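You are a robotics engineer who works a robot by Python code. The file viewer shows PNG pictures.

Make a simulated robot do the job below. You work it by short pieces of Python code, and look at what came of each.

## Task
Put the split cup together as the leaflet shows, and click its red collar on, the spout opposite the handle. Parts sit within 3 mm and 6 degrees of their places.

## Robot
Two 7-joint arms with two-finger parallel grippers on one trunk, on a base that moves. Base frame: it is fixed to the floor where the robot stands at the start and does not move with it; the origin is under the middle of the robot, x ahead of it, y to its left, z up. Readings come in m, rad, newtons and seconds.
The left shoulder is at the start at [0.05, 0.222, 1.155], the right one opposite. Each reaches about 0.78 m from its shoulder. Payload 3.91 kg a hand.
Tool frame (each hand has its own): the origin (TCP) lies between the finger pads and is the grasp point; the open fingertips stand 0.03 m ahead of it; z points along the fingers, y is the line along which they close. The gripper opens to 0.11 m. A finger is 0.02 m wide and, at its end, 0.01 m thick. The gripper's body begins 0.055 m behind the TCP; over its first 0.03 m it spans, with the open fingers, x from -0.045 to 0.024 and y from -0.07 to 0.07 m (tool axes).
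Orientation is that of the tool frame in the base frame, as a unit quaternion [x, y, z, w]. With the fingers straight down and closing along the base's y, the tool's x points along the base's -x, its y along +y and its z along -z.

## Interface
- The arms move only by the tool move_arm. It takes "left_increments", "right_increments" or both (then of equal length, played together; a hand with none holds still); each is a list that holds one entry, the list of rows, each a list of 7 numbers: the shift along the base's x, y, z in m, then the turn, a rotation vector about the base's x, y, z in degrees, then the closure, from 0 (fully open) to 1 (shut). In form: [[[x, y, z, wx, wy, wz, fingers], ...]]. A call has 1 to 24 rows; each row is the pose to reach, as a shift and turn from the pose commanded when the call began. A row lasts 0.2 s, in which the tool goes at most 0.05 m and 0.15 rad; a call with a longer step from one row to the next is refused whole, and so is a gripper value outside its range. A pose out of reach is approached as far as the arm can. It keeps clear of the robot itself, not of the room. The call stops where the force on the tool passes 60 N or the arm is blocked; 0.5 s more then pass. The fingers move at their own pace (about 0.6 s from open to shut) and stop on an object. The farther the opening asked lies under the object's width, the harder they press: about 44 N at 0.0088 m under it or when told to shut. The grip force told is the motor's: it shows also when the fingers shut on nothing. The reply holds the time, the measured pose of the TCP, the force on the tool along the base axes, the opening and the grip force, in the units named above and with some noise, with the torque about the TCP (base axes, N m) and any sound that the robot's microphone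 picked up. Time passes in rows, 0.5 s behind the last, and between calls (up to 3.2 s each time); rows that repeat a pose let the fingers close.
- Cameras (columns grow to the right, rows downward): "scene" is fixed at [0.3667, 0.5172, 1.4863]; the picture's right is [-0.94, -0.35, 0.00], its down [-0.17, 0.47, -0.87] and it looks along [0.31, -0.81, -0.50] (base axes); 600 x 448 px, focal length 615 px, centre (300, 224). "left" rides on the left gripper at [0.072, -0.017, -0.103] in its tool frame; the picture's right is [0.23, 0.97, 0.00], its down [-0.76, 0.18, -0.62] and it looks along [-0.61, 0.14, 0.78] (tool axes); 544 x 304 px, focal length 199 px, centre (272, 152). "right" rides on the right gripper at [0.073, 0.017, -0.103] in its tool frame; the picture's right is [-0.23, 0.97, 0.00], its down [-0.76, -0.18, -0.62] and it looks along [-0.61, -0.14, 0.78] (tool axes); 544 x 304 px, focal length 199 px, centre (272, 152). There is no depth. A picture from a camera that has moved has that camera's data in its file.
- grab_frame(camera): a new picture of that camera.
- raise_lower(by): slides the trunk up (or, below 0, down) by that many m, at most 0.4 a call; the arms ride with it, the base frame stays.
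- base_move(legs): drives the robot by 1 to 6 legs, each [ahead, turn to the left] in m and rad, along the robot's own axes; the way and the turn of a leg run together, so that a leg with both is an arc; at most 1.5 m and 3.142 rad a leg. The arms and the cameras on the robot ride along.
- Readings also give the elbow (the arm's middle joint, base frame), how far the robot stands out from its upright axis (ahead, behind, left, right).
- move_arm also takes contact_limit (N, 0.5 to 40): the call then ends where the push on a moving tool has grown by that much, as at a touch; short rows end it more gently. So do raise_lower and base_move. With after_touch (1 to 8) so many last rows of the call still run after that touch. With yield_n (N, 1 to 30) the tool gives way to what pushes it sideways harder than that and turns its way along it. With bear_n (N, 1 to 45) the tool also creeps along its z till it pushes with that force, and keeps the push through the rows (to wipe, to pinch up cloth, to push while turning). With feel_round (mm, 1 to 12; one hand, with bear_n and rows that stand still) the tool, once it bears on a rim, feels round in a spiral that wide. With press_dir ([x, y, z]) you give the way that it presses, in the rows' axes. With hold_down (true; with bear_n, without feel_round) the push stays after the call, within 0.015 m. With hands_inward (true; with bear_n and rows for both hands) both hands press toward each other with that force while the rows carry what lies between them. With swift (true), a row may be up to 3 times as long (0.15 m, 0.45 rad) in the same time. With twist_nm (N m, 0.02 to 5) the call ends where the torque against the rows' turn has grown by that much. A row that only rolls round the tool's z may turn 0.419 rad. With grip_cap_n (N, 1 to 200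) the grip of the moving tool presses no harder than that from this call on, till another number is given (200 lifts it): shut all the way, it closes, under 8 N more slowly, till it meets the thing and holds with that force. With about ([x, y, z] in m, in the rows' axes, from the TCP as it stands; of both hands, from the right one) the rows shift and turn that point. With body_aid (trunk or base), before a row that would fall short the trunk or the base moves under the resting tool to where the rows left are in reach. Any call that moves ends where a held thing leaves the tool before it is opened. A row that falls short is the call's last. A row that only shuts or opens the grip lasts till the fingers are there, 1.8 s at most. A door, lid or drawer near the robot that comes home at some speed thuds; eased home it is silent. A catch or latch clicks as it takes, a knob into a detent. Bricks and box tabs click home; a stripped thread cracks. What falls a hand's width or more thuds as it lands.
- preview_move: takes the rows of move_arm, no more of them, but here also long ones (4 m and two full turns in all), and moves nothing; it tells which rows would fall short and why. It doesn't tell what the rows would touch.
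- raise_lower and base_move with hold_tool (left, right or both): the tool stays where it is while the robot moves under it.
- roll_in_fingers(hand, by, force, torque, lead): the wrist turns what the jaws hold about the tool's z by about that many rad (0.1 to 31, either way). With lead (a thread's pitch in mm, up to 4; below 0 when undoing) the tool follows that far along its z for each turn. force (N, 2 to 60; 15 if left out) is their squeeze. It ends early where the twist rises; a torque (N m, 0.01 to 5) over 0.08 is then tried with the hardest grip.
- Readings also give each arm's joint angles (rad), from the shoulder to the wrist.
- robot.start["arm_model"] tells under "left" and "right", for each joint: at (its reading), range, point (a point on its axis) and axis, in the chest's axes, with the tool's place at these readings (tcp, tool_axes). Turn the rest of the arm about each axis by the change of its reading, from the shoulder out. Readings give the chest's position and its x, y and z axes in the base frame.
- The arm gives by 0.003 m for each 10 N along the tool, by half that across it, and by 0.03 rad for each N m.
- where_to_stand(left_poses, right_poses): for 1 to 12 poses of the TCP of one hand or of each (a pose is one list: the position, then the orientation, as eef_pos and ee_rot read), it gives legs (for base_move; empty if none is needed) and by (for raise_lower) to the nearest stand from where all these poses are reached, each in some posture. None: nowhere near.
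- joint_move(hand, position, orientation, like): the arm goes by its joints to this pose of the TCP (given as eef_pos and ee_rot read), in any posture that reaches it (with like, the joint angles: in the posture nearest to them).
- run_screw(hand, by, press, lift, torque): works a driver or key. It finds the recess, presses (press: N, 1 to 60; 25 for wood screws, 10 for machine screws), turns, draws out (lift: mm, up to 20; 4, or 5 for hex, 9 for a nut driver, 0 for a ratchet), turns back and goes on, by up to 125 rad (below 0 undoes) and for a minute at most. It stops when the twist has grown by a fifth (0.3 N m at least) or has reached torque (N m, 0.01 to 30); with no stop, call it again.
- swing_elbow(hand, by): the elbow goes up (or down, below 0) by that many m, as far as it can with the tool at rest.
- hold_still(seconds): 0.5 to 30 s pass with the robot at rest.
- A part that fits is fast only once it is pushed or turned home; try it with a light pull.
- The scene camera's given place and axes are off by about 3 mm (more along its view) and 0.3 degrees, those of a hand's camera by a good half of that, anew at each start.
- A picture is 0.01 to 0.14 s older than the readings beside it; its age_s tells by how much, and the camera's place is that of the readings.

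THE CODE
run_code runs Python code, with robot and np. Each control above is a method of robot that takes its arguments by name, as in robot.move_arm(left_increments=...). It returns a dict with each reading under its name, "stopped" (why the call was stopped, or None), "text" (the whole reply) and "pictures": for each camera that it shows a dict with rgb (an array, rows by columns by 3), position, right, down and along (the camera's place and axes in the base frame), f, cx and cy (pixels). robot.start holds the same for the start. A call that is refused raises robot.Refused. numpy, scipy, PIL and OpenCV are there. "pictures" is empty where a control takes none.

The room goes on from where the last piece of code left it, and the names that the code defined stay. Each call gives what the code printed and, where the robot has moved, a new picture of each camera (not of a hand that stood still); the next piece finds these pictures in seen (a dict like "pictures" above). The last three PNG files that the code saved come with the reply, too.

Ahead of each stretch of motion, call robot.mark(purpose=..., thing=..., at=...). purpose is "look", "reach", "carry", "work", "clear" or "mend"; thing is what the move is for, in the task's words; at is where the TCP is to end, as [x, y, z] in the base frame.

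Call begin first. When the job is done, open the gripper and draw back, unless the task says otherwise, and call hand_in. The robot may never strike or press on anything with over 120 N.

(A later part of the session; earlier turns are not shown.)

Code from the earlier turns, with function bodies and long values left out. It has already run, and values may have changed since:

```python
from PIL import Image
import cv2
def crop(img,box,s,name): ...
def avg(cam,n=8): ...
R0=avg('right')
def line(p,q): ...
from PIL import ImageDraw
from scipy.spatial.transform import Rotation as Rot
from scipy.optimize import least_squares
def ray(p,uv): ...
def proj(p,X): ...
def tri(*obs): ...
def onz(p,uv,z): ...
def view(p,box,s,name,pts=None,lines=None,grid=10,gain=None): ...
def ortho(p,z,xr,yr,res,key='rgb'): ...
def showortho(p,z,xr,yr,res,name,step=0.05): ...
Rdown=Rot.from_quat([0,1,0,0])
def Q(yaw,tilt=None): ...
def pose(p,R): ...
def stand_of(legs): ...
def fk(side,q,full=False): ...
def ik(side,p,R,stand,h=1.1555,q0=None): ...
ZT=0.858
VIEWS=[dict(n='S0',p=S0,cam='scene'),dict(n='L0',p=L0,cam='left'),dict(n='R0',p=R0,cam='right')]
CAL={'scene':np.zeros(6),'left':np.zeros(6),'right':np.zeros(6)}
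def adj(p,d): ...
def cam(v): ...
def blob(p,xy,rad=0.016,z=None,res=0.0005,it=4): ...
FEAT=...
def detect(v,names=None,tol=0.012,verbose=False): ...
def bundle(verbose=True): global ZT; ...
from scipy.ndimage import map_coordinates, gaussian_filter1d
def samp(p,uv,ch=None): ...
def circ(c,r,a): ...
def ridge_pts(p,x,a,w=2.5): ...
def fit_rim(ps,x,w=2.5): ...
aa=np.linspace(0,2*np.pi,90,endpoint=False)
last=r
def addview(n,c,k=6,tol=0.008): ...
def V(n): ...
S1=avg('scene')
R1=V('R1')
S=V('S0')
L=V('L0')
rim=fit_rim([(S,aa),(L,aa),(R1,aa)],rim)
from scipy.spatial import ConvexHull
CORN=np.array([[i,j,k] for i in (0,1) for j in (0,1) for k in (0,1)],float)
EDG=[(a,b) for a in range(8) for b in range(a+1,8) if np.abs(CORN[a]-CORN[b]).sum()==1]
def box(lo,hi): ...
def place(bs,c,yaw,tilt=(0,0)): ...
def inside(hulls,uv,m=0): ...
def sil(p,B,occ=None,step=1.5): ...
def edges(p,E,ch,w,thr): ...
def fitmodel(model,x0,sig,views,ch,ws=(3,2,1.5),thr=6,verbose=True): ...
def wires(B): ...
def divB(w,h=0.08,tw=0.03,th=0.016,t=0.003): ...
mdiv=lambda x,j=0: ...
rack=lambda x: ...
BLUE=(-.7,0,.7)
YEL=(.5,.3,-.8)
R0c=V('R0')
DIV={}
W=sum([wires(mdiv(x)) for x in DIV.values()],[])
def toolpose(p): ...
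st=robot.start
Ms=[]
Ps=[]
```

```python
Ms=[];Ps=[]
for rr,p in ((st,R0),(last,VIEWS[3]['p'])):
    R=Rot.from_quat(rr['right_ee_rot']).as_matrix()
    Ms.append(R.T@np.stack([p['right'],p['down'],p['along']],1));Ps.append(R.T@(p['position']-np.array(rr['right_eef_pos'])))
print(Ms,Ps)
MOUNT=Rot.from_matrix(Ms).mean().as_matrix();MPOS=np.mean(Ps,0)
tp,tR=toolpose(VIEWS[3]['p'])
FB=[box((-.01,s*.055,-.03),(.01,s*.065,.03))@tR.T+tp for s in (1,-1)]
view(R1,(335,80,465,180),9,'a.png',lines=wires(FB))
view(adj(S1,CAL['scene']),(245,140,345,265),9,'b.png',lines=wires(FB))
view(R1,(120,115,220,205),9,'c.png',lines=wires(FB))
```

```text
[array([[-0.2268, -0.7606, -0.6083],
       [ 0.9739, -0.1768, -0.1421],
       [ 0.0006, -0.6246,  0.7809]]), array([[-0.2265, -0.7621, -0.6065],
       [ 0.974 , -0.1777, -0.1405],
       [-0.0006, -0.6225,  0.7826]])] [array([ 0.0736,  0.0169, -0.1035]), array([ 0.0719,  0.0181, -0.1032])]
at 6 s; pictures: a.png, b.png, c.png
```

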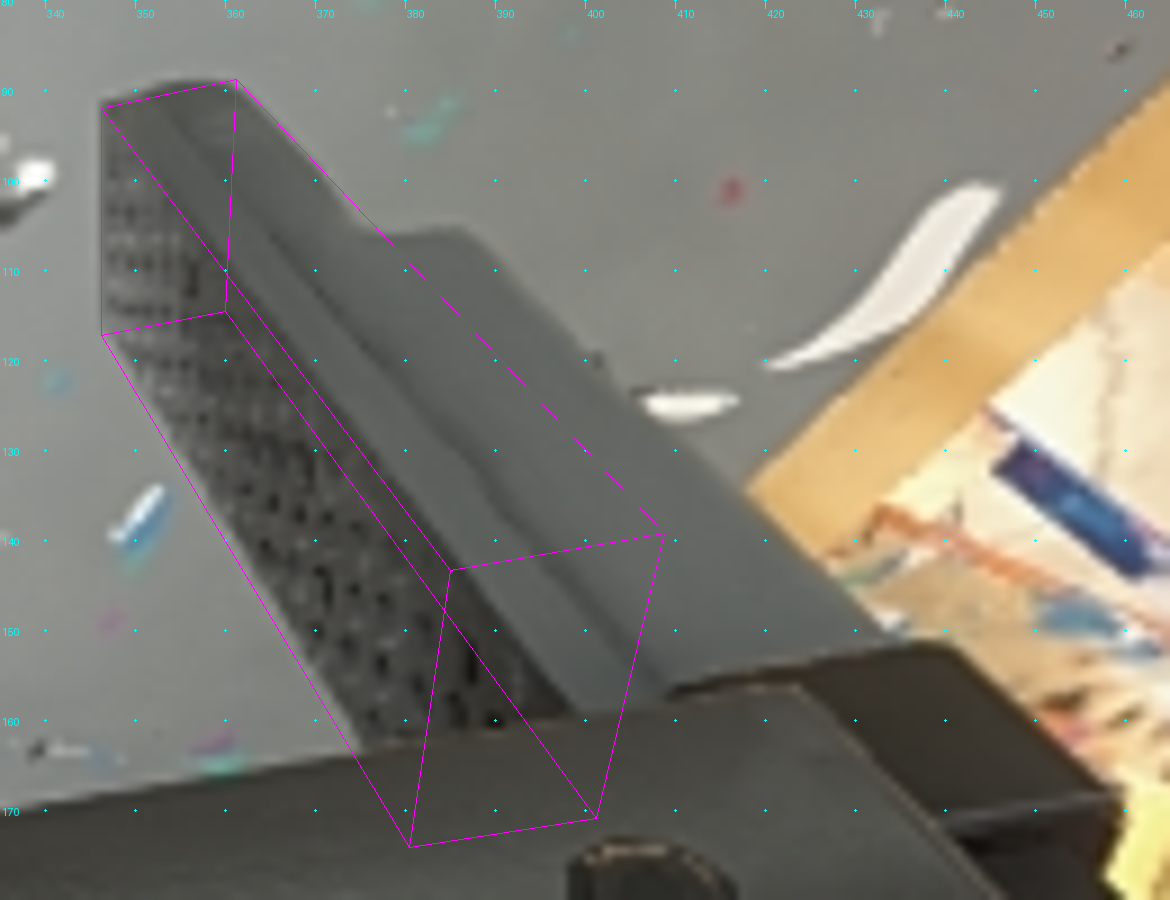

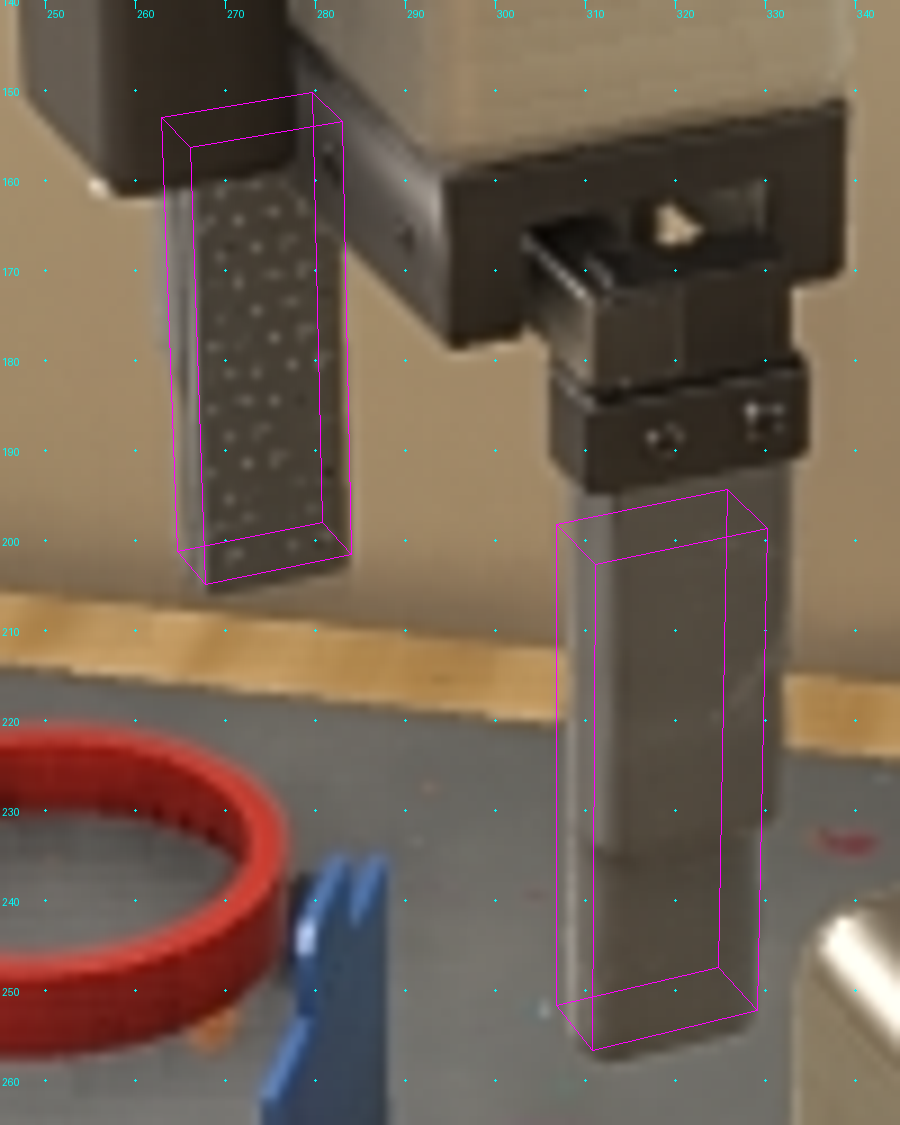

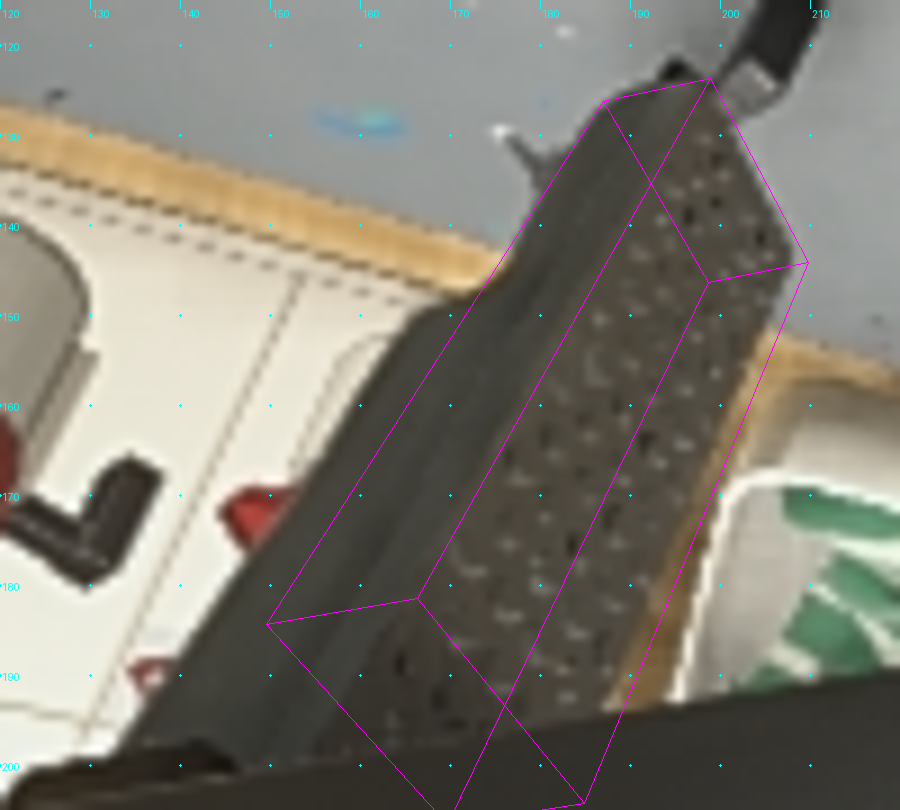

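```python
from scipy.spatial.transform import Slerp
GRIP=0.0
def cl(w): return float(np.clip(1-w/0.11,0,1))
def here():
    p=robot.grab_frame(camera='right')['pictures']['right'];t,R=toolpose(p);return t,Rot.from_matrix(R)
def ypr(R):
    D=R*Rdown.inv();y=D.as_euler('ZYX',degrees=True)[0];return round(y,2),np.degrees((D*Rot.from_euler('z',-y,degrees=True)).as_rotvec()[:2]).round(2)
def ease(t,a=0.25):
    t=np.asarray(t,float);v=1/(1-a)
    return np.where(t<a,v*t*t/(2*a),np.where(t>1-a,1-v*(1-t)**2/(2*a),v*(t-a/2)))
def plan(pts,R=None,g=None,rwin=(0,1),gwin=(0,1),vmax=0.04,wmax=0.135,rnd=0.04,nmin=2):
    p0,R0_=here();W=np.array([p0]+[np.array(p,float) for p in pts])
    path=[W[0]]
    for i in range(1,len(W)-1):
        a,b,c=W[i-1:i+2];la,lc=np.linalg.norm(a-b),np.linalg.norm(c-b)
        s=b+(a-b)*min(rnd/la,.5);e=b+(c-b)*min(rnd/lc,.5)
        path+=[(1-t)**2*s+2*t*(1-t)*b+t*t*e for t in np.linspace(0,1,12)]
    path=np.array(path+[W[-1]]);d=np.r_[0,np.cumsum(np.linalg.norm(np.diff(path,axis=0),axis=1))]+np.arange(len(path))*1e-9
    rv=np.zeros(3) if R is None else (R*R0_.inv()).as_rotvec()
    u=np.linspace(0,1,400);P_=np.stack([np.interp(u*d[-1],d,path[:,k]) for k in range(3)],1)
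    fr=ease(np.clip((u-rwin[0])/(rwin[1]-rwin[0]),0,1),0.1 if rwin!=(0,1) else 1e-6)
    cost=np.r_[0,np.cumsum(np.maximum(np.linalg.norm(np.diff(P_,axis=0),axis=1)/vmax,np.diff(fr)*np.linalg.norm(rv)/wmax))]+u*1e-9
    n=max(nmin,int(np.ceil(cost[-1]/0.82)));uu=np.interp(ease(np.arange(1,n+1)/n,0.18)*cost[-1],cost,u)
    g=GRIP if g is None else g
    return [[*[float(np.interp(t,u,P_[:,k])-p0[k]) for k in range(3)],*map(float,np.degrees(rv*np.interp(t,u,fr))),float(GRIP+(g-GRIP)*np.clip((t-gwin[0])/(gwin[1]-gwin[0]),0,1))] for t in uu]
def run(rows,full=False,**kw):
    global last,GRIP,MOUNT,MPOS
    r=robot.move_arm(right_increments=[rows],**kw);last=r;GRIP=rows[-1][6]
    p=r['pictures'].get('right') or robot.grab_frame(camera='right')['pictures']['right'];R=Rot.from_quat(r['right_ee_rot']).as_matrix()
    Ms.append(R.T@np.stack([p['right'],p['down'],p['along']],1));Ps.append(R.T@(p['position']-np.array(r['right_eef_pos'])))
    t,Rh=here()
    skip=('left_','right_','chest','stands','robot x','trunk','t:')
    print('t',r['t'],'stop',r['stopped'],'| tcp',t,ypr(Rh),'read',r['right_eef_pos'],'F',r['right_wrist_force'],'T',r['right_torque'],'w',r['right_gripper_width'],r['right_gripper_force'])
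    print('   ',[l for l in r['text'].split('\n') if full or not l.startswith(skip) or 'mean' in l],'q',r['right_joint angles'],'el',r['right_elbow'],'chest z',r['chest position'][2])
    return r
def pv(rows): print(len(rows),robot.preview_move(right_increments=[rows])['text'])
YAW=8.3-90
b=DIV['b1'];tgt=[b[0],b[1],1.015]
rows=plan([[b[0]-.01,b[1]+.012,1.06],tgt],Q(YAW),cl(0.028),rwin=(0,0.9),rnd=0.06);pv(rows)
robot.mark(purpose='reach',thing='first blue divider',at=[b[0],b[1],0.9775])
run(rows,full=True)
```

```text
21 every row is in reach
t 11.1 stop None | tcp [ 0.6801 -0.1583  1.0122] (np.float64(-81.75), array([-0.13,  0.15])) read [0.6814, -0.1584, 1.0127] F [0.3, -1.1, -0.2] T [-0.02, -0.03, 0.0] w 0.0269 0.0
    ['t: 11.1', 'left_eef_pos: [0.3897, 0.2785, 1.2205]', 'left_ee_rot: [-0.373, 0.928, 0.001, 0.0]', 'left_wrist_force: [0.1, -0.7, 0.2]', 'left_torque: [0.01, -0.02, 0.01]', 'left_gripper_width: 0.1096', 'left_gripper_force: 0.1', 'left_joint angles: [2.286, 0.269, -1.806, 1.251, -0.911, 1.765, -2.176]', 'left_elbow: [0.1124, 0.3206, 1.3431]', 'right_eef_pos: [0.6814, -0.1584, 1.0127]', 'right_ee_rot: [0.655, 0.756, -0.001, 0.0]', 'right_wrist_force: [0.3, -1.1, -0.2]', 'right_torque: [-0.02, -0.03, 0.0]', 'right_gripper_width: 0.0269', 'right_gripper_force: 0.0', 'right_joint angles: [-0.07, 2.004, -0.117, 1.841, -1.192, 1.29, -0.745]', 'right_elbow: [0.5066, -0.376, 1.2769]', "right joints allow a turn about the tool's z of: [4.189, -2.269]", 'trunk travel left (down, up): [-0.397, 0.085]', 'robot x, y, heading: [0.1107, -0.0756, 0.77]', 'stands out: [0.494, 0.293, 0.352, 0.559]', 'chest position: [0.1097, -0.0753, 1.1556]', 'chest axes: [[0.7221, 0.6918, 0.0], [-0.6918, 0.7221, 0.0], [0.0, 0.0, 1.0]]'] q [-0.07, 2.004, -0.117, 1.841, -1.192, 1.29, -0.745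] el [0.5066, -0.376, 1.2769] chest z 1.1556
at 11 s; pictures: scene, right
```

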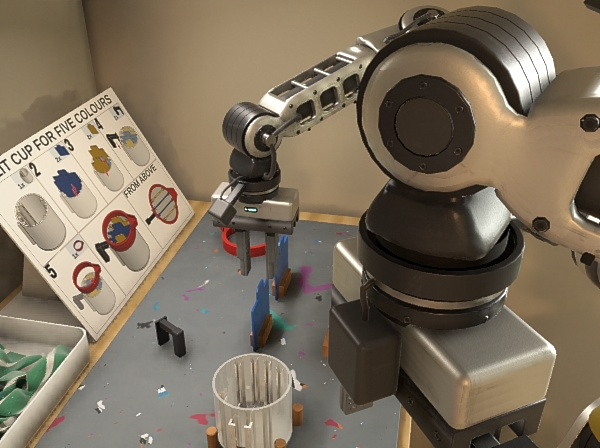

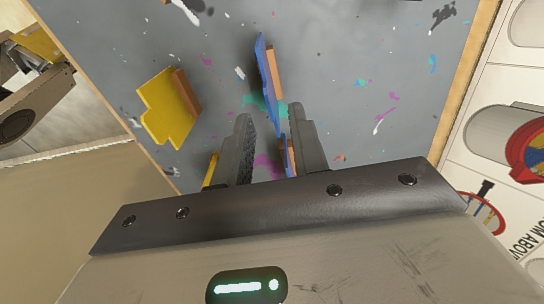

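```python
addview('R2','right');bundle();S2=avg('scene')
S,L,R0c,R1,R2=[V(n) for n in ('S0','L0','R0','R1','R2')]
def fingers(p,w):
    tp,tR=toolpose(p)
    return [box((-.011,s*w/2,-.06),(.011,s*(w/2+.013),.031))@tR.T+tp for s in (1,-1)]+[box((-.045,-.075,-.075),(.024,.075,-.047))@tR.T+tp]
rim=fit_rim([(S,aa),(L,aa),(R1,aa)],rim)
fo=fingers(VIEWS[-1]['p'],0.026)
for n,ch,vs in [('b1',BLUE,[S,R1]),('b2',BLUE,[S,R1,L]),('y1',YEL,[S,R0c,L]),('y2',YEL,[S,R0c,L])]:
    x0=DIV[n].copy();x0[2]=ZT
    print(n);DIV[n]=fitmodel(mdiv,x0,[.005,.005,.0005,3,1.5,.003,.003,.003,.003,.001],[(p,rack) for p in vs]+[(R2,lambda x:list(rack(x))+fo)],ch)
W=sum([wires(mdiv(x)) for x in DIV.values()],[])
tp,tR=toolpose(VIEWS[-1]['p'])
FB=[box((-.01,s*.01345,0.01),(.01,s*.02345,.03))@tR.T+tp for s in (1,-1)]
view(R2,(125,20,345,190),6,'a.png',lines=W+wires(FB))
view(adj(S2,CAL['scene']),(220,230,310,360),8,'b.png',lines=W+wires(FB))
```

```text
R2 ['w9', 'g1', 'd2', 'w13']
z 0.8672652041821766 0.0016104257507477953 cost 16.400239497219317
scene [2.2904 0.7253 4.4874 3.3732 1.164  1.7819] +- [2.  1.9 2.  2.1 2.3 2.3]
left [ 0.921   1.4779  0.1608 -2.3047  2.8306  1.4334] +- [0.9 1.1 1.3 2.  1.7 1.7]
right [ 0.6412 -0.7995  0.0738  1.2416  0.3469  0.9096] +- [0.7 1.  1.2 1.9 1.6 1.5]
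S0 10 rms 0.18 {}
L0 13 rms 0.12 {}
R0 9 rms 0.1 {}
R1 13 rms 0.08 {}
L1 7 rms 0.16 {}
R2 3 rms 0.04 {}
rim [0.6133 0.0161 0.9527 0.0464] 0.10387317092378165 270
b1
 fit [ 0.6789 -0.1564  0.8674  8.2224  0.1351  0.0851  0.0798  0.031   0.0175  0.0028] +- [0.0001 0.0001 0.0005 0.096  0.1155 0.0003 0.0006 0.0008 0.0004 0.0002] [(50, np.float64(0.11), np.float64(-0.04)), (59, np.float64(0.05), np.float64(-0.0)), (49, np.float64(0.14), np.float64(0.01))]
b2
 fit [ 0.6977 -0.2853  0.8676  8.2252  0.0873  0.0857  0.0801  0.0315  0.0178  0.0025] +- [0.0003 0.0003 0.0005 0.1703 0.1882 0.0006 0.0007 0.0008 0.0004 0.0003] [(47, np.float64(0.11), np.float64(0.01)), (82, np.float64(0.07), np.float64(-0.01)), (50, np.float64(0.19), np.float64(0.03)), (5, np.float64(0.29), np.float64(-0.15))]
y1
 fit [ 0.5698 -0.1722  0.8673  8.3018  0.3113  0.068   0.079   0.0315  0.0181  0.003 ] +- [0.0003 0.0001 0.0005 0.1649 0.1902 0.0002 0.0005 0.0003 0.0002 0.0002] [(39, np.float64(0.05), np.float64(-0.02)), (37, np.float64(0.25), np.float64(0.16)), (38, np.float64(0.1), np.float64(0.02)), (95, np.float64(0.06), np.float64(-0.02))]
y2
 fit [ 0.5886 -0.301   0.8673  8.5302 -0.0546  0.0667  0.0796  0.031   0.018   0.0036] +- [0.0004 0.0002 0.0005 0.2779 0.3274 0.0005 0.0007 0.001  0.0006 0.0004] [(37, np.float64(0.12), np.float64(-0.0)), (34, np.float64(0.14), np.float64(0.11)), (43, np.float64(0.12), np.float64(-0.01)), (5, np.float64(0.06), np.float64(-0.05))]
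at 11 s; pictures: a.png, b.png
```

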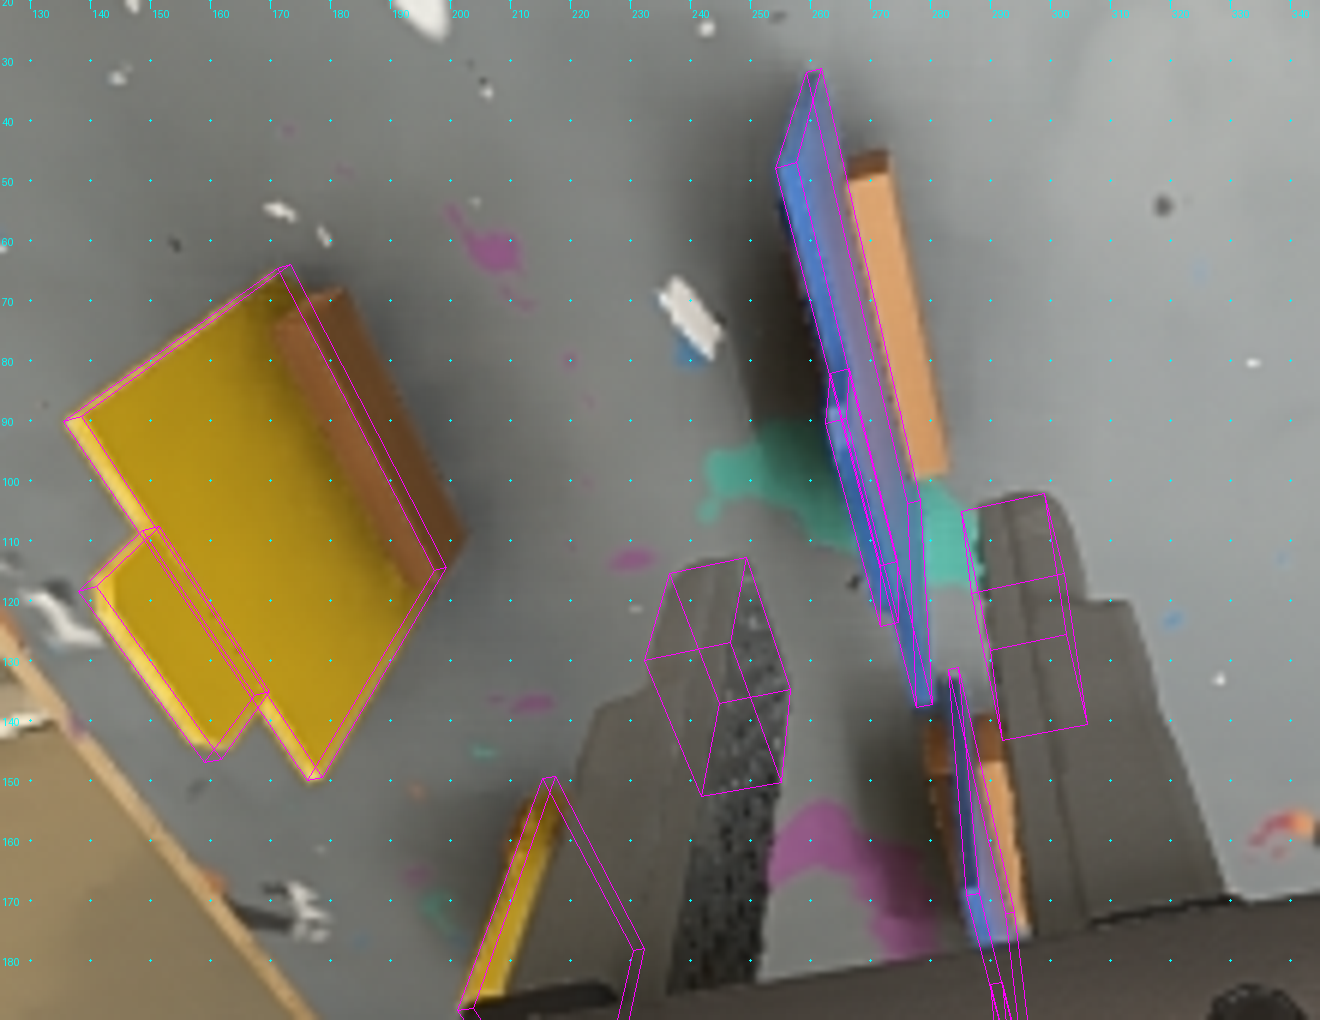

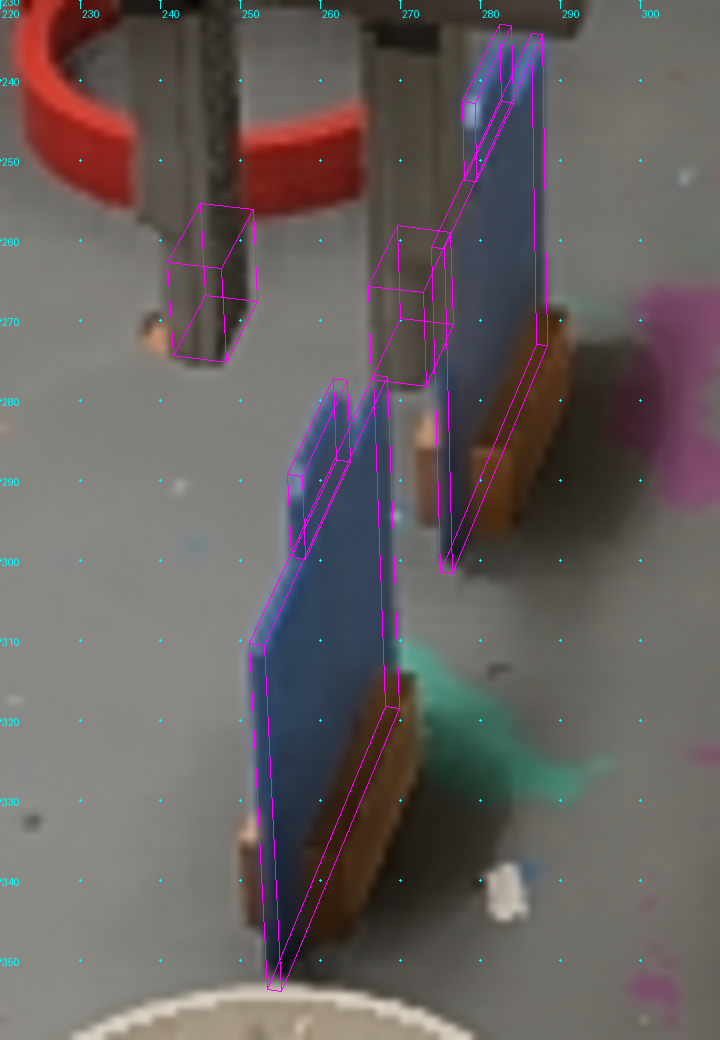

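```python
from scipy.ndimage import gaussian_filter, median_filter, label, center_of_mass
def autofeat(v,res=0.001,xr=(0.44,0.96),yr=(-0.54,0.36),maxd=0.33):
    p=cam(v);im=ortho(p,ZT,xr,yr,res);bg=cv2.medianBlur(im,31).astype(float)
    D=np.linalg.norm(gaussian_filter(im.astype(float),(1,1,0))-bg,axis=-1)
    lab,n=label(D>14);k=0
    for i in range(1,n+1):
        ii,jj=np.where(lab==i)
        if len(ii)<8 or len(ii)>500 or D[ii,jj].max()<24: continue
        c=np.array([xr[0]+res*ii.mean(),yr[0]+res*jj.mean()]);r=res*np.hypot(ii-ii.mean(),jj-jj.mean()).max()
        b=bg[int(ii.mean()),int(jj.mean())]
        if r>0.014 or b.min()<70 or np.ptp(b)>20 or np.linalg.norm(c-p['position'][:2])>maxd: continue
        if min(np.linalg.norm(c-np.array(f[0])) for f in FEAT.values())<0.008: continue
        FEAT['a%d'%len(FEAT)]=(tuple(c),r+0.005);k+=1
    print('new',k)
def detect(v,names=None,tol=0.012,verbose=False):
    p=cam(v);v['obs']={}
    for n,(xy,rad) in FEAT.items():
        X=np.array([*xy,ZT])
        if (X-p['position'])@p['along']<0.05: continue
        uvs=proj(p,X+np.array([[1,1,0],[1,-1,0],[-1,1,0],[-1,-1,0]])*rad)
        h,w=p['rgb'].shape[:2]
        if uvs.min()<1 or uvs[:,0].max()>w-1 or uvs[:,1].max()>h-1: continue
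        b=blob(p,xy,rad)
        if b is None: continue
        c,e,mx,bg=b
        if np.linalg.norm(c-xy)<tol and e<max(6,0.17*mx) and e<16 and bg.min()>75 and np.ptp(bg)<18 and mx>18: v['obs'][n]=proj(p,[*c,ZT])
    print(v['n'],len(v['obs']),end='; ')
for v in (VIEWS[5],VIEWS[3]): autofeat(v)
for v in VIEWS: detect(v,tol=0.003)
bundle()
def refresh():
    global S,L,R0c,R1,R2,rim
    S,L,R0c,R1,R2=[V(n) for n in ('S0','L0','R0','R1','R2')]
    rim=fit_rim([(S,aa),(L,aa),(R1,aa)],rim)
    for n,ch,vs in [('b1',BLUE,[S,R1]),('b2',BLUE,[S,R1,L]),('y1',YEL,[S,R0c,L]),('y2',YEL,[S,R0c,L])]:
        x0=DIV[n].copy();x0[2]=ZT
        DIV[n]=fitmodel(mdiv,x0,[.005,.005,.0005,3,1.5,.003,.003,.003,.003,.001],[(p,rack) for p in vs]+[(R2,lambda x:list(rack(x))+fo)],ch,verbose=False);print(n,DIV[n])
refresh()
```

```text
new 32
new 36
S0 23; L0 24; R0 16; R1 32; L1 12; R2 18; z 0.8668663017379449 0.0015116246547544317 cost 29.36979971398614
scene [ 2.3253 -0.3863  2.8641  2.1879  1.3925  1.9229] +- [1.6 1.6 1.7 1.9 2.1 1.9]
left [ 1.1403  1.1268  0.2863 -2.9954  2.7032  1.5455] +- [0.8 1.1 1.2 1.9 1.6 1.6]
right [ 0.3204 -0.9125  0.0293  1.1756  1.0466  1.4345] +- [0.5 1.  1.2 1.6 1.3 1.4]
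S0 21 rms 0.18 {}
L0 24 rms 0.12 {}
R0 15 rms 0.1 {}
R1 30 rms 0.1 {}
L1 12 rms 0.14 {}
R2 15 rms 0.1 {}
rim [0.6133 0.0162 0.9523 0.0465] 0.10651641909272729 270
b1 [ 0.6788 -0.1565  0.867   8.2193  0.1151  0.0852  0.0799  0.031   0.0176  0.0028]
b2 [ 0.6975 -0.2852  0.8672  8.0979 -0.0132  0.0857  0.0807  0.0318  0.0178  0.0024]
y1 [ 0.5696 -0.1723  0.8669  8.314   0.2861  0.0681  0.0791  0.0315  0.0181  0.003 ]
y2 [ 0.5885 -0.301   0.8669  8.2682 -0.2225  0.0664  0.0798  0.0311  0.0182  0.0035]
at 11 s; pictures: none, as the robot has not moved
```

```python
b=DIV['b1'];GZ=0.9793
robot.mark(purpose='reach',thing='first blue divider',at=[b[0],b[1],GZ])
rows=plan([[b[0],b[1],GZ]],Q(YAW),cl(0.018),vmax=0.015)
rows+=[rows[-1][:6]+[1.0]]
run(rows);
```

```text
t 12.6 stop None | tcp [ 0.6792 -0.1563  0.9835] (np.float64(-81.69), array([ 0.04, -0.31])) read [0.6797, -0.1568, 0.9843] F [-0.1, 0.6, 0.5] T [0.01, 0.03, 0.03] w 0.0017 44.0
    ["right joints allow a turn about the tool's z of: [4.189, -2.269]"] q [-0.124, 1.97, -0.127, 1.866, -1.251, 1.218, -0.714] el [0.5148, -0.3764, 1.2668] chest z 1.1556
at 13 s; pictures: scene, right
```

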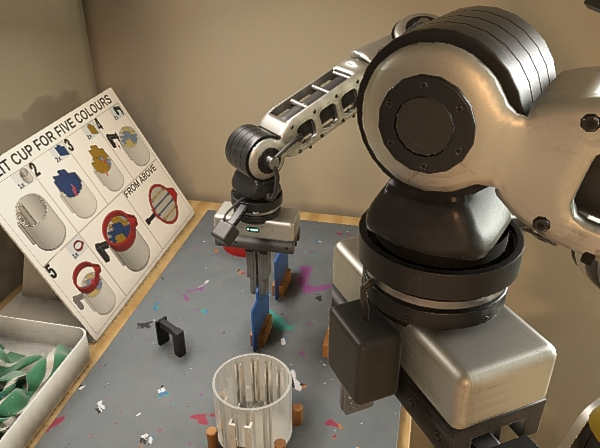

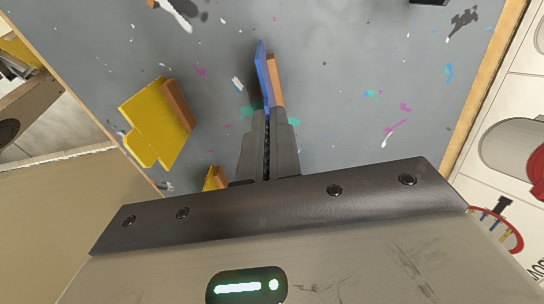

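```python
t,Rh=here();print(t,ypr(Rh), toolpose(VIEWS[5]['p'])[0])
addview('R3','right',tol=0.005);bundle();refresh()
R3=V('R3');S3=adj(avg('scene'),CAL['scene'])
print(VIEWS[-1]['d']*1000,VIEWS[-2]['d']*1000)
print(np.array(Ps),np.mean(Ps,0))
fo3=fingers(VIEWS[-1]['p'],0.0)
x=fitmodel(mdiv,DIV['b1'],[.005,.005,.0005,3,1.5,.0003,.0003,.0003,.0003,.001],[(R3,lambda x:list(rack(x))+fo3),(S3,lambda x:list(rack(x))+fo3)],BLUE)
tp,tR=toolpose(VIEWS[-1]['p'])
FB=[box((-.01,s*.0015,0.01),(.01,s*.0115,.03))@tR.T+tp for s in (1,-1)]
view(R3,(215,30,325,150),8,'a.png',lines=wires(mdiv(x))+wires(FB))
view(S3,(220,250,310,360),8,'b.png',lines=wires(mdiv(x))+wires(FB))
```

```text
[ 0.6792 -0.1563  0.9835] (np.float64(-81.69), array([ 0.04, -0.31])) [ 0.6801 -0.1583  1.0122]
R3 19; z 0.8671098336610663 0.0014776025765437567 cost 33.50090531237648
scene [ 2.1112 -0.598   2.9938  2.2405  1.345   1.6548] +- [1.6 1.6 1.7 1.8 2.1 1.9]
left [ 0.9721  1.1817  0.2782 -3.1284  2.6939  1.3694] +- [0.8 1.1 1.2 1.9 1.6 1.6]
right [ 0.1926 -0.9405  0.1503  0.8383  1.1631  1.4749] +- [0.5 1.  1.1 1.5 1.3 1.4]
S0 23 rms 0.2 {}
L0 24 rms 0.12 {}
R0 15 rms 0.1 {}
R1 31 rms 0.11 {}
L1 12 rms 0.14 {}
R2 18 rms 0.07 {}
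R3 18 rms 0.08 {}
rim [0.6135 0.0161 0.9526 0.0465] 0.1025989300071102 270
b1 [ 0.679  -0.1564  0.8673  8.2166  0.0979  0.0851  0.0799  0.031   0.0176  0.0028]
b2 [ 0.6978 -0.2853  0.8674  8.1252  0.0457  0.0858  0.0805  0.0318  0.0178  0.0023]
y1 [ 0.5698 -0.1722  0.8671  8.3134  0.2596  0.068   0.079   0.0315  0.0181  0.003 ]
y2 [ 0.5888 -0.301   0.8671  8.3623 -0.2254  0.0664  0.0797  0.0311  0.0181  0.0036]
[-0.2172 -0.1509  0.3827  0.0295 -0.3724  0.1045] [ 0.1959  0.0509 -0.2446 -0.3536  0.937   0.212 ]
[[ 0.0736  0.0169 -0.1035]
 [ 0.0719  0.0181 -0.1032]
 [ 0.0731  0.0163 -0.1027]
 [ 0.0733  0.0171 -0.1025]] [ 0.073   0.0171 -0.103 ]
 fit [ 0.6792 -0.1554  0.8671  8.0159 -0.0917  0.0851  0.0798  0.031   0.0176  0.0023] +- [0.0002 0.0006 0.0005 0.3963 0.2073 0.0003 0.0003 0.0003 0.0003 0.0004] [(15, np.float64(0.09), np.float64(-0.03)), (27, np.float64(0.07), np.float64(-0.01))]
at 13 s; pictures: a.png, b.png
```

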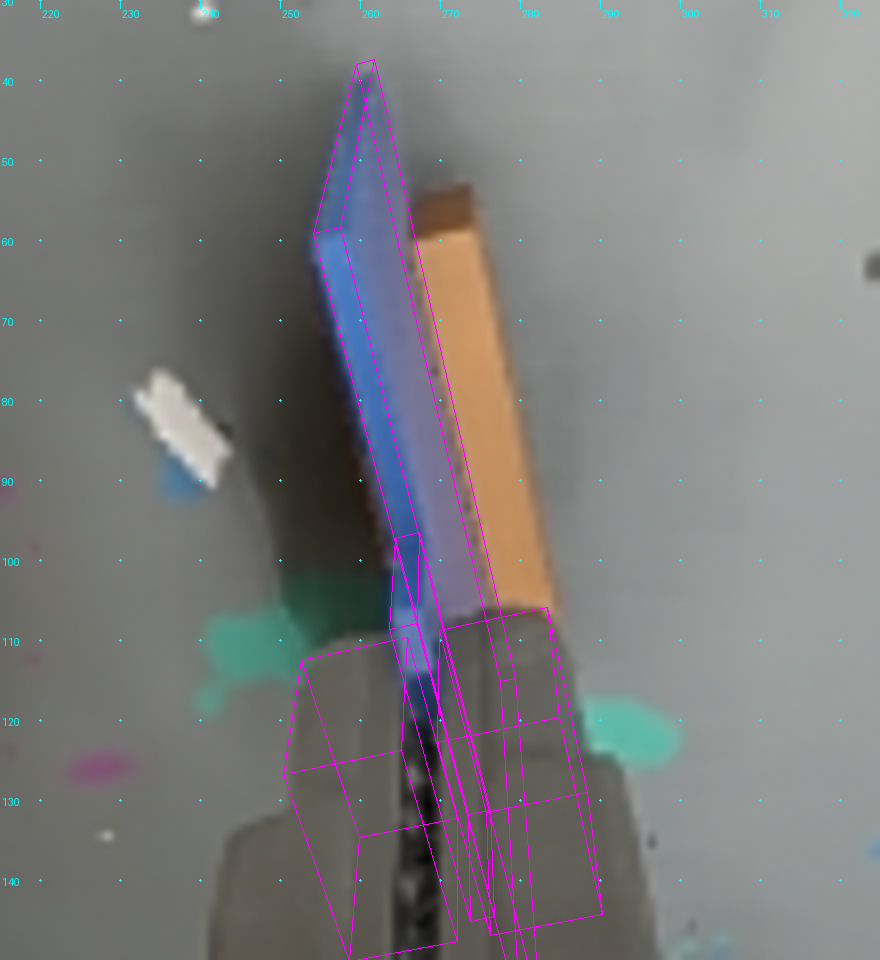

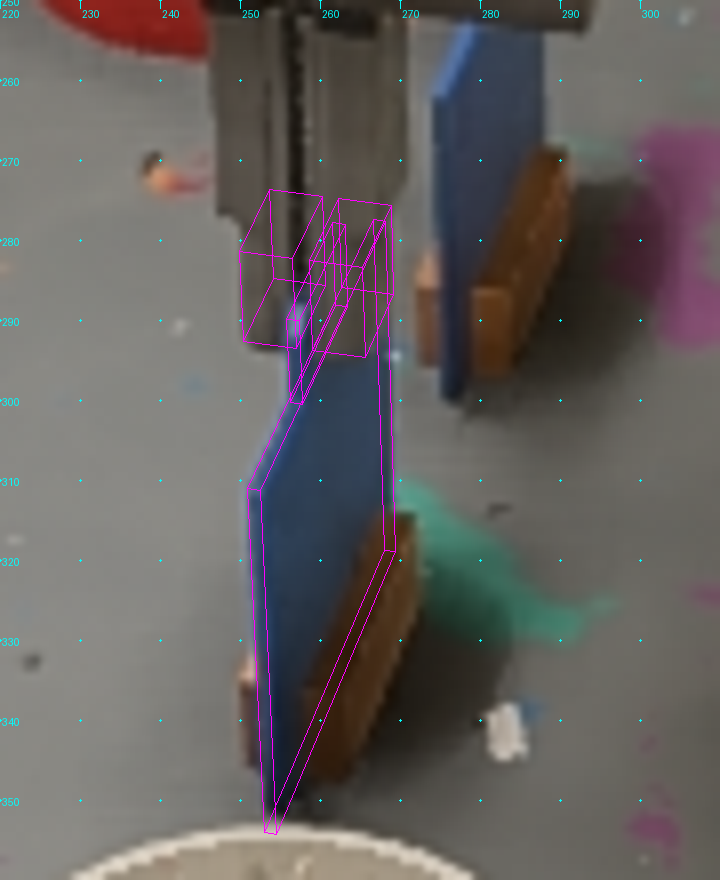

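```python
def inhand(x,pic,tilt=None):
    tp,tR=toolpose(pic);R=Rot.from_euler('z',x[3],degrees=True)*Rot.from_rotvec(np.radians([0,x[4] if tilt is None else tilt,0]))
    return tR.T@(np.array(x[:3])-tp),Rot.from_matrix(tR).inv()*R
HELD=inhand(DIV['b1'],VIEWS[-1]['p'],0);print(HELD[0],ypr(HELD[1]))
pg=[tri((S,(297.8,407.5)),(L,(225.7,91.7)),(R1,(276.5,47.2))),tri((S,(280.2,443)),(L,(252.5,97.3)),(R1,(304,65.2))),tri((L,(212.7,110.5)),(R1,(250,67.7)))]
for X,e in pg: print(X,e,np.degrees(np.arctan2(*(X[:2]-rim[:2])[::-1])),np.linalg.norm(X[:2]-rim[:2]))
X=onz(S,(211.5,431),pg[0][0][2]);print(X,np.degrees(np.arctan2(*(X[:2]-rim[:2])[::-1])),np.linalg.norm(X[:2]-rim[:2]))
print(tri((S,(249.5,427)),(L,(258.7,119.3)),(R1,(306.6,91))),tri((S,(229.5,423.7)),(L,(257.8,127.8))))
def cupxy(X,yaw=8.3): return Rot.from_euler('z',-yaw,degrees=True).apply(np.array(X)-rim[:3])*1000
for z in (0.928,0.932,0.936):
    print(z,[cupxy(onz(S,uv,z)).round(1) for uv in [(250.3,428.2),(228.2,424.3),(244,427),(235,425.7),(252,421.8),(231.5,419)]])
def cupW(P,yaw=None): return Rot.from_euler('z',CY if yaw is None else yaw,degrees=True).apply(np.array(P,float))+rim[:3]
CY=8.3
def slotlines(depth=0.004,hw=0.002):
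    Ls=[]
    for u in (-.027,-.009,.009,.027):
        for sg in (1,-1):
            v=sg*(np.sqrt(.045**2-(abs(u)+.0015)**2)-depth)
            for du in (-hw,hw): Ls.append(cupW([[u+du,v,-.012],[u+du,v,-.03]]))
    return Ls
view(S,(205,345,300,440),12,'a.png',lines=slotlines(),gain=(70,230))
```

```text
[-0.0001 -0.0009  0.1162] (np.float64(-89.91), array([0.32, 0.01]))
[ 0.5662 -0.0148  0.8934] [array([0.21, 0.22]), array([-0.02,  0.27]), array([ 0.  , -0.17])] -146.8266450162022 0.05644375463253639
[0.5657 0.0457 0.8938] [array([0.38, 0.42]), array([-0.12,  0.41]), array([ 0.06, -0.18])] 148.2104054137575 0.0562321024986159
[ 0.6217 -0.0405  0.8909] [array([0.37, 0.47]), array([-0.24, -0.74])] -81.74427674317128 0.05718527475484062
[0.652  0.0573 0.8934] 46.969583914191354 0.05642403689104117
(array([0.5948, 0.0672, 0.9325]), [array([-0.01,  0.13]), array([-0.33, -0.28]), array([0.21, 0.46])]) (array([0.6185, 0.0702, 0.9317]), [array([0.22, 0.22]), array([-0.05,  0.15])])
0.928 [array([-11.1,  50.8, -24.6]), array([ 15.6,  50.6, -24.6]), array([ -3.5,  50.6, -24.6]), array([  7.3,  50.9, -24.6]), array([-10.4,  41.1, -24.6]), array([ 14.3,  42.1, -24.6])]
0.932 [array([-12.3,  54.2, -20.6]), array([ 14.3,  54. , -20.6]), array([ -4.7,  54. , -20.6]), array([  6. ,  54.3, -20.6]), array([-11.6,  44.6, -20.6]), array([ 13. ,  45.6, -20.6])]
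0.936 [array([-13.5,  57.6, -16.6]), array([ 12.9,  57.4, -16.6]), array([ -5.9,  57.4, -16.6]), array([  4.7,  57.8, -16.6]), array([-12.8,  48.1, -16.6]), array([ 11.6,  49.1, -16.6])]
at 13 s; pictures: a.png
```

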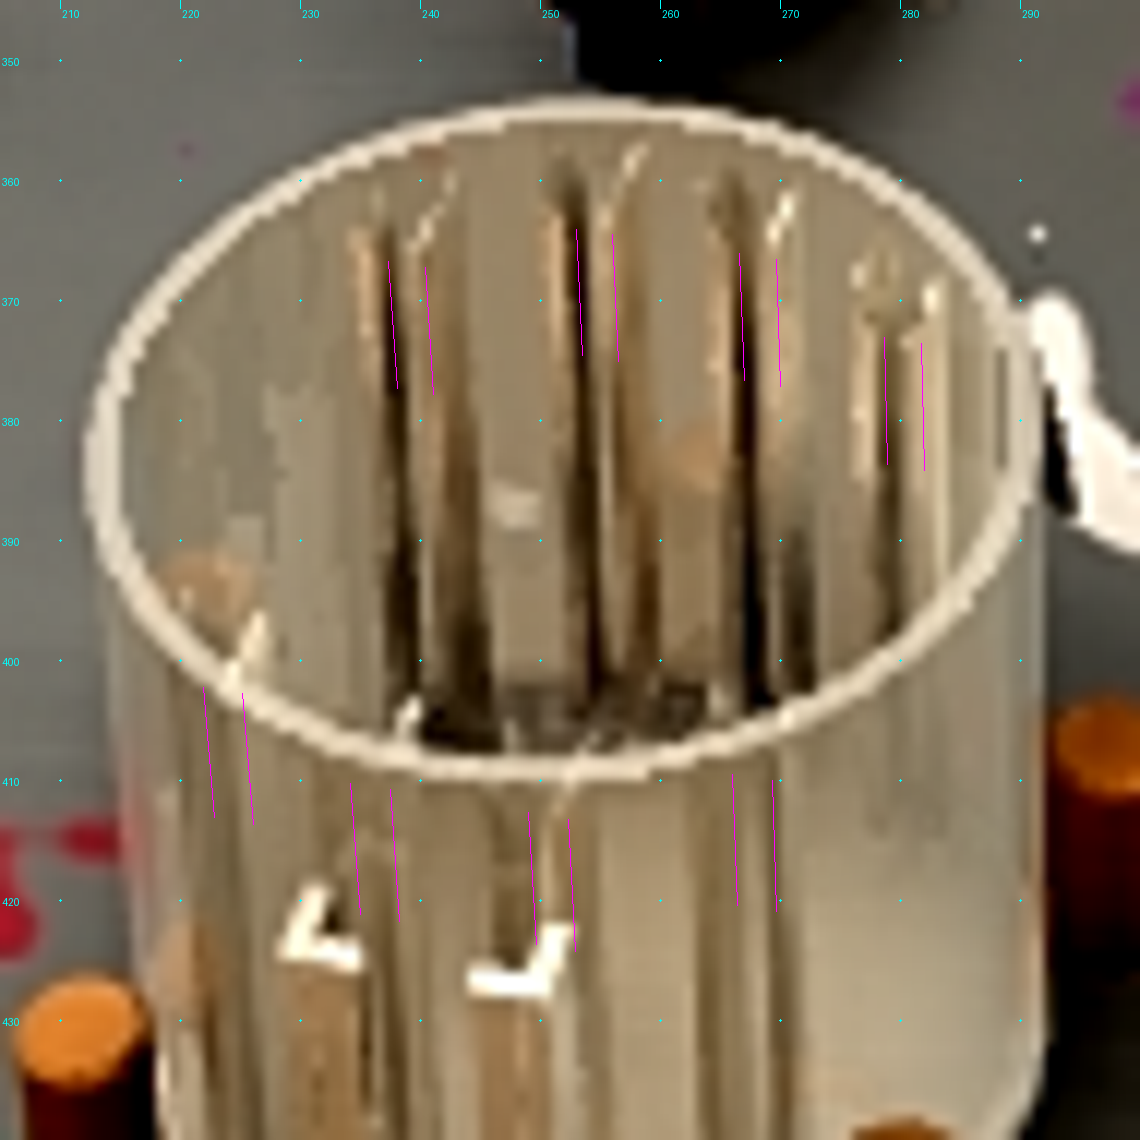

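```python
def toolfor(c,yaw,H=None):
    H=HELD if H is None else H
    R=Rot.from_euler('z',yaw,degrees=True)*H[1].inv();return np.array(c)-R.apply(H[0]),R
U=-0.009
tp,TR=toolfor(cupW([U,0,0.008]),CY);print(tp,ypr(TR))
p0,_=here()
rows=plan([[p0[0],p0[1],tp[2]+.018],[tp[0],tp[1],tp[2]+.018],tp],TR,rwin=(0.2,0.9),rnd=0.06);pv(rows)
robot.mark(purpose='carry',thing='first blue divider',at=[tp[0],tp[1],0.987])
run(rows);
```

```text
[0.6048 0.015  1.0768] (np.float64(-81.61), array([ 0.04, -0.31]))
9 every row is in reach
t 14.8 stop None | tcp [0.5998 0.0142 1.0756] (np.float64(-81.59), array([ 0.16, -0.14])) read [0.6005, 0.0144, 1.0741] F [0.5, 0.1, -0.3] T [-0.01, 0.04, -0.04] w 0.0017 43.7
    ["right joints allow a turn about the tool's z of: [3.491, -2.793]"] q [-0.543, 2.358, 0.565, 1.848, -0.96, 1.292, -0.333] el [0.5325, -0.2561, 1.3357] chest z 1.1556
at 15 s; pictures: scene, right
```

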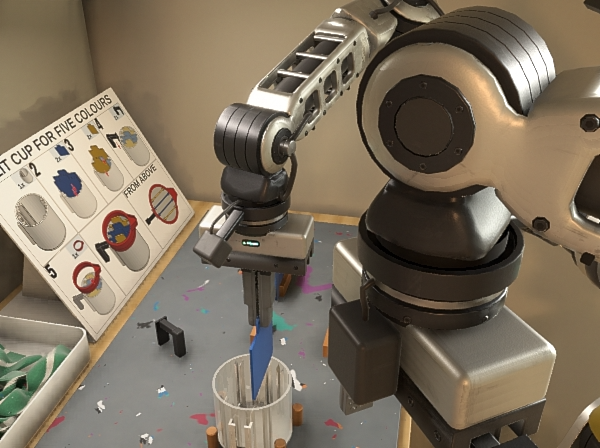

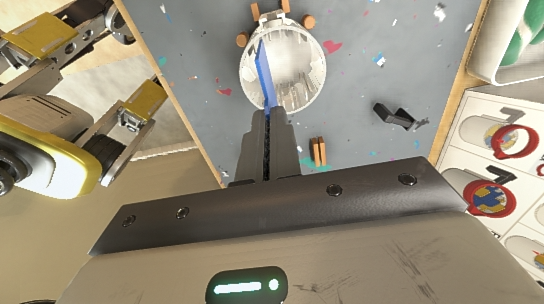

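```python
print(here()[0])
addview('R4','right',tol=0.006);autofeat(VIEWS[-1],maxd=0.25)
for v in VIEWS: detect(v,tol=0.004)
bundle();refresh();print(VIEWS[-1]['d']*1000,VIEWS[-1]['p']['age_s'])
R4=V('R4');S4=adj(avg('scene'),CAL['scene'])
rim=fit_rim([(S,aa),(L,aa),(R1,aa),(R4,aa)],rim)
ring=circ(rim[:3],rim[3],np.linspace(0,6.29,80))
view(R4,(228,0,338,120),10,'a.png',gain=(90,255))
def cuportho(p,dz,name,r=0.065,res=0.00013,gain=(90,255),marks=True):
    g=np.arange(-r,r,res);Uu,Vv=np.meshgrid(g,-g)
    X=cupW(np.stack([Uu,Vv,np.full_like(Uu,dz)],-1).reshape(-1,3)).reshape(*Uu.shape,3)
    uv=(proj(p,X)-.5).astype(np.float32);im=cv2.remap(p['rgbf'].astype(np.float32),uv[...,0],uv[...,1],cv2.INTER_CUBIC)
    im=Image.fromarray(np.clip((im-gain[0])*255/(gain[1]-gain[0]),0,255).astype(np.uint8));d=ImageDraw.Draw(im)
    for u in (-.027,-.009,0,.009,.027):
        for v in np.arange(-.06,.0649,.005):
            a,b=(u+r)/res,(r-v)/res;d.ellipse([a-1.5,b-1.5,a+1.5,b+1.5],fill=(255,0,255))
            if u==0: d.text((a+4,b-5),'%d'%round(v*1000),fill=(255,0,0))
    im.save(name)
cuportho(R4,-0.008,'b.png');cuportho(R4,-0.02,'c.png')
```

```text
[0.5998 0.0142 1.0756]
R4 16; new 9
S0 28; L0 26; R0 18; R1 35; L1 13; R2 18; R3 19; R4 21; z 0.8667792796857857 0.0014466802106398889 cost 48.32118125350722
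scene [ 2.327  -0.3082  2.3894  2.3543  0.982   1.7135] +- [1.4 1.5 1.5 1.8 2.  1.8]
left [ 1.31    1.2666  0.3669 -3.2584  2.7211  1.2826] +- [0.7 1.1 1.2 1.8 1.5 1.6]
right [ 0.372  -0.9218  0.1219  0.6476  1.4356  1.462 ] +- [0.5 0.9 1.1 1.3 1.2 1.3]
S0 28 rms 0.24 {'a66': array([0.09, 0.8 ])}
L0 26 rms 0.13 {}
R0 17 rms 0.09 {}
R1 34 rms 0.12 {}
L1 13 rms 0.13 {}
R2 18 rms 0.08 {}
R3 18 rms 0.09 {}
R4 21 rms 0.13 {}
rim [0.6135 0.0164 0.9524 0.0465] 0.10436349047040996 270
b1 [ 0.6792 -0.1563  0.8669  8.2279  0.0787  0.0852  0.08    0.031   0.0176  0.0028]
b2 [ 0.6979 -0.2852  0.8671  8.1174  0.0502  0.0859  0.0807  0.0317  0.0177  0.0023]
y1 [ 0.5699 -0.1721  0.8668  8.3272  0.2416  0.068   0.0792  0.0315  0.0181  0.003 ]
y2 [ 0.5889 -0.3009  0.8668  8.3054 -0.2414  0.0665  0.0799  0.0312  0.0182  0.0035]
[ 0.1407  0.299   0.0118 -1.0989  0.6245  0.1504] 0.046
rim [0.6135 0.0164 0.9524 0.0466] 0.1988832031976262 356
at 15 s; pictures: a.png, b.png, c.png
```

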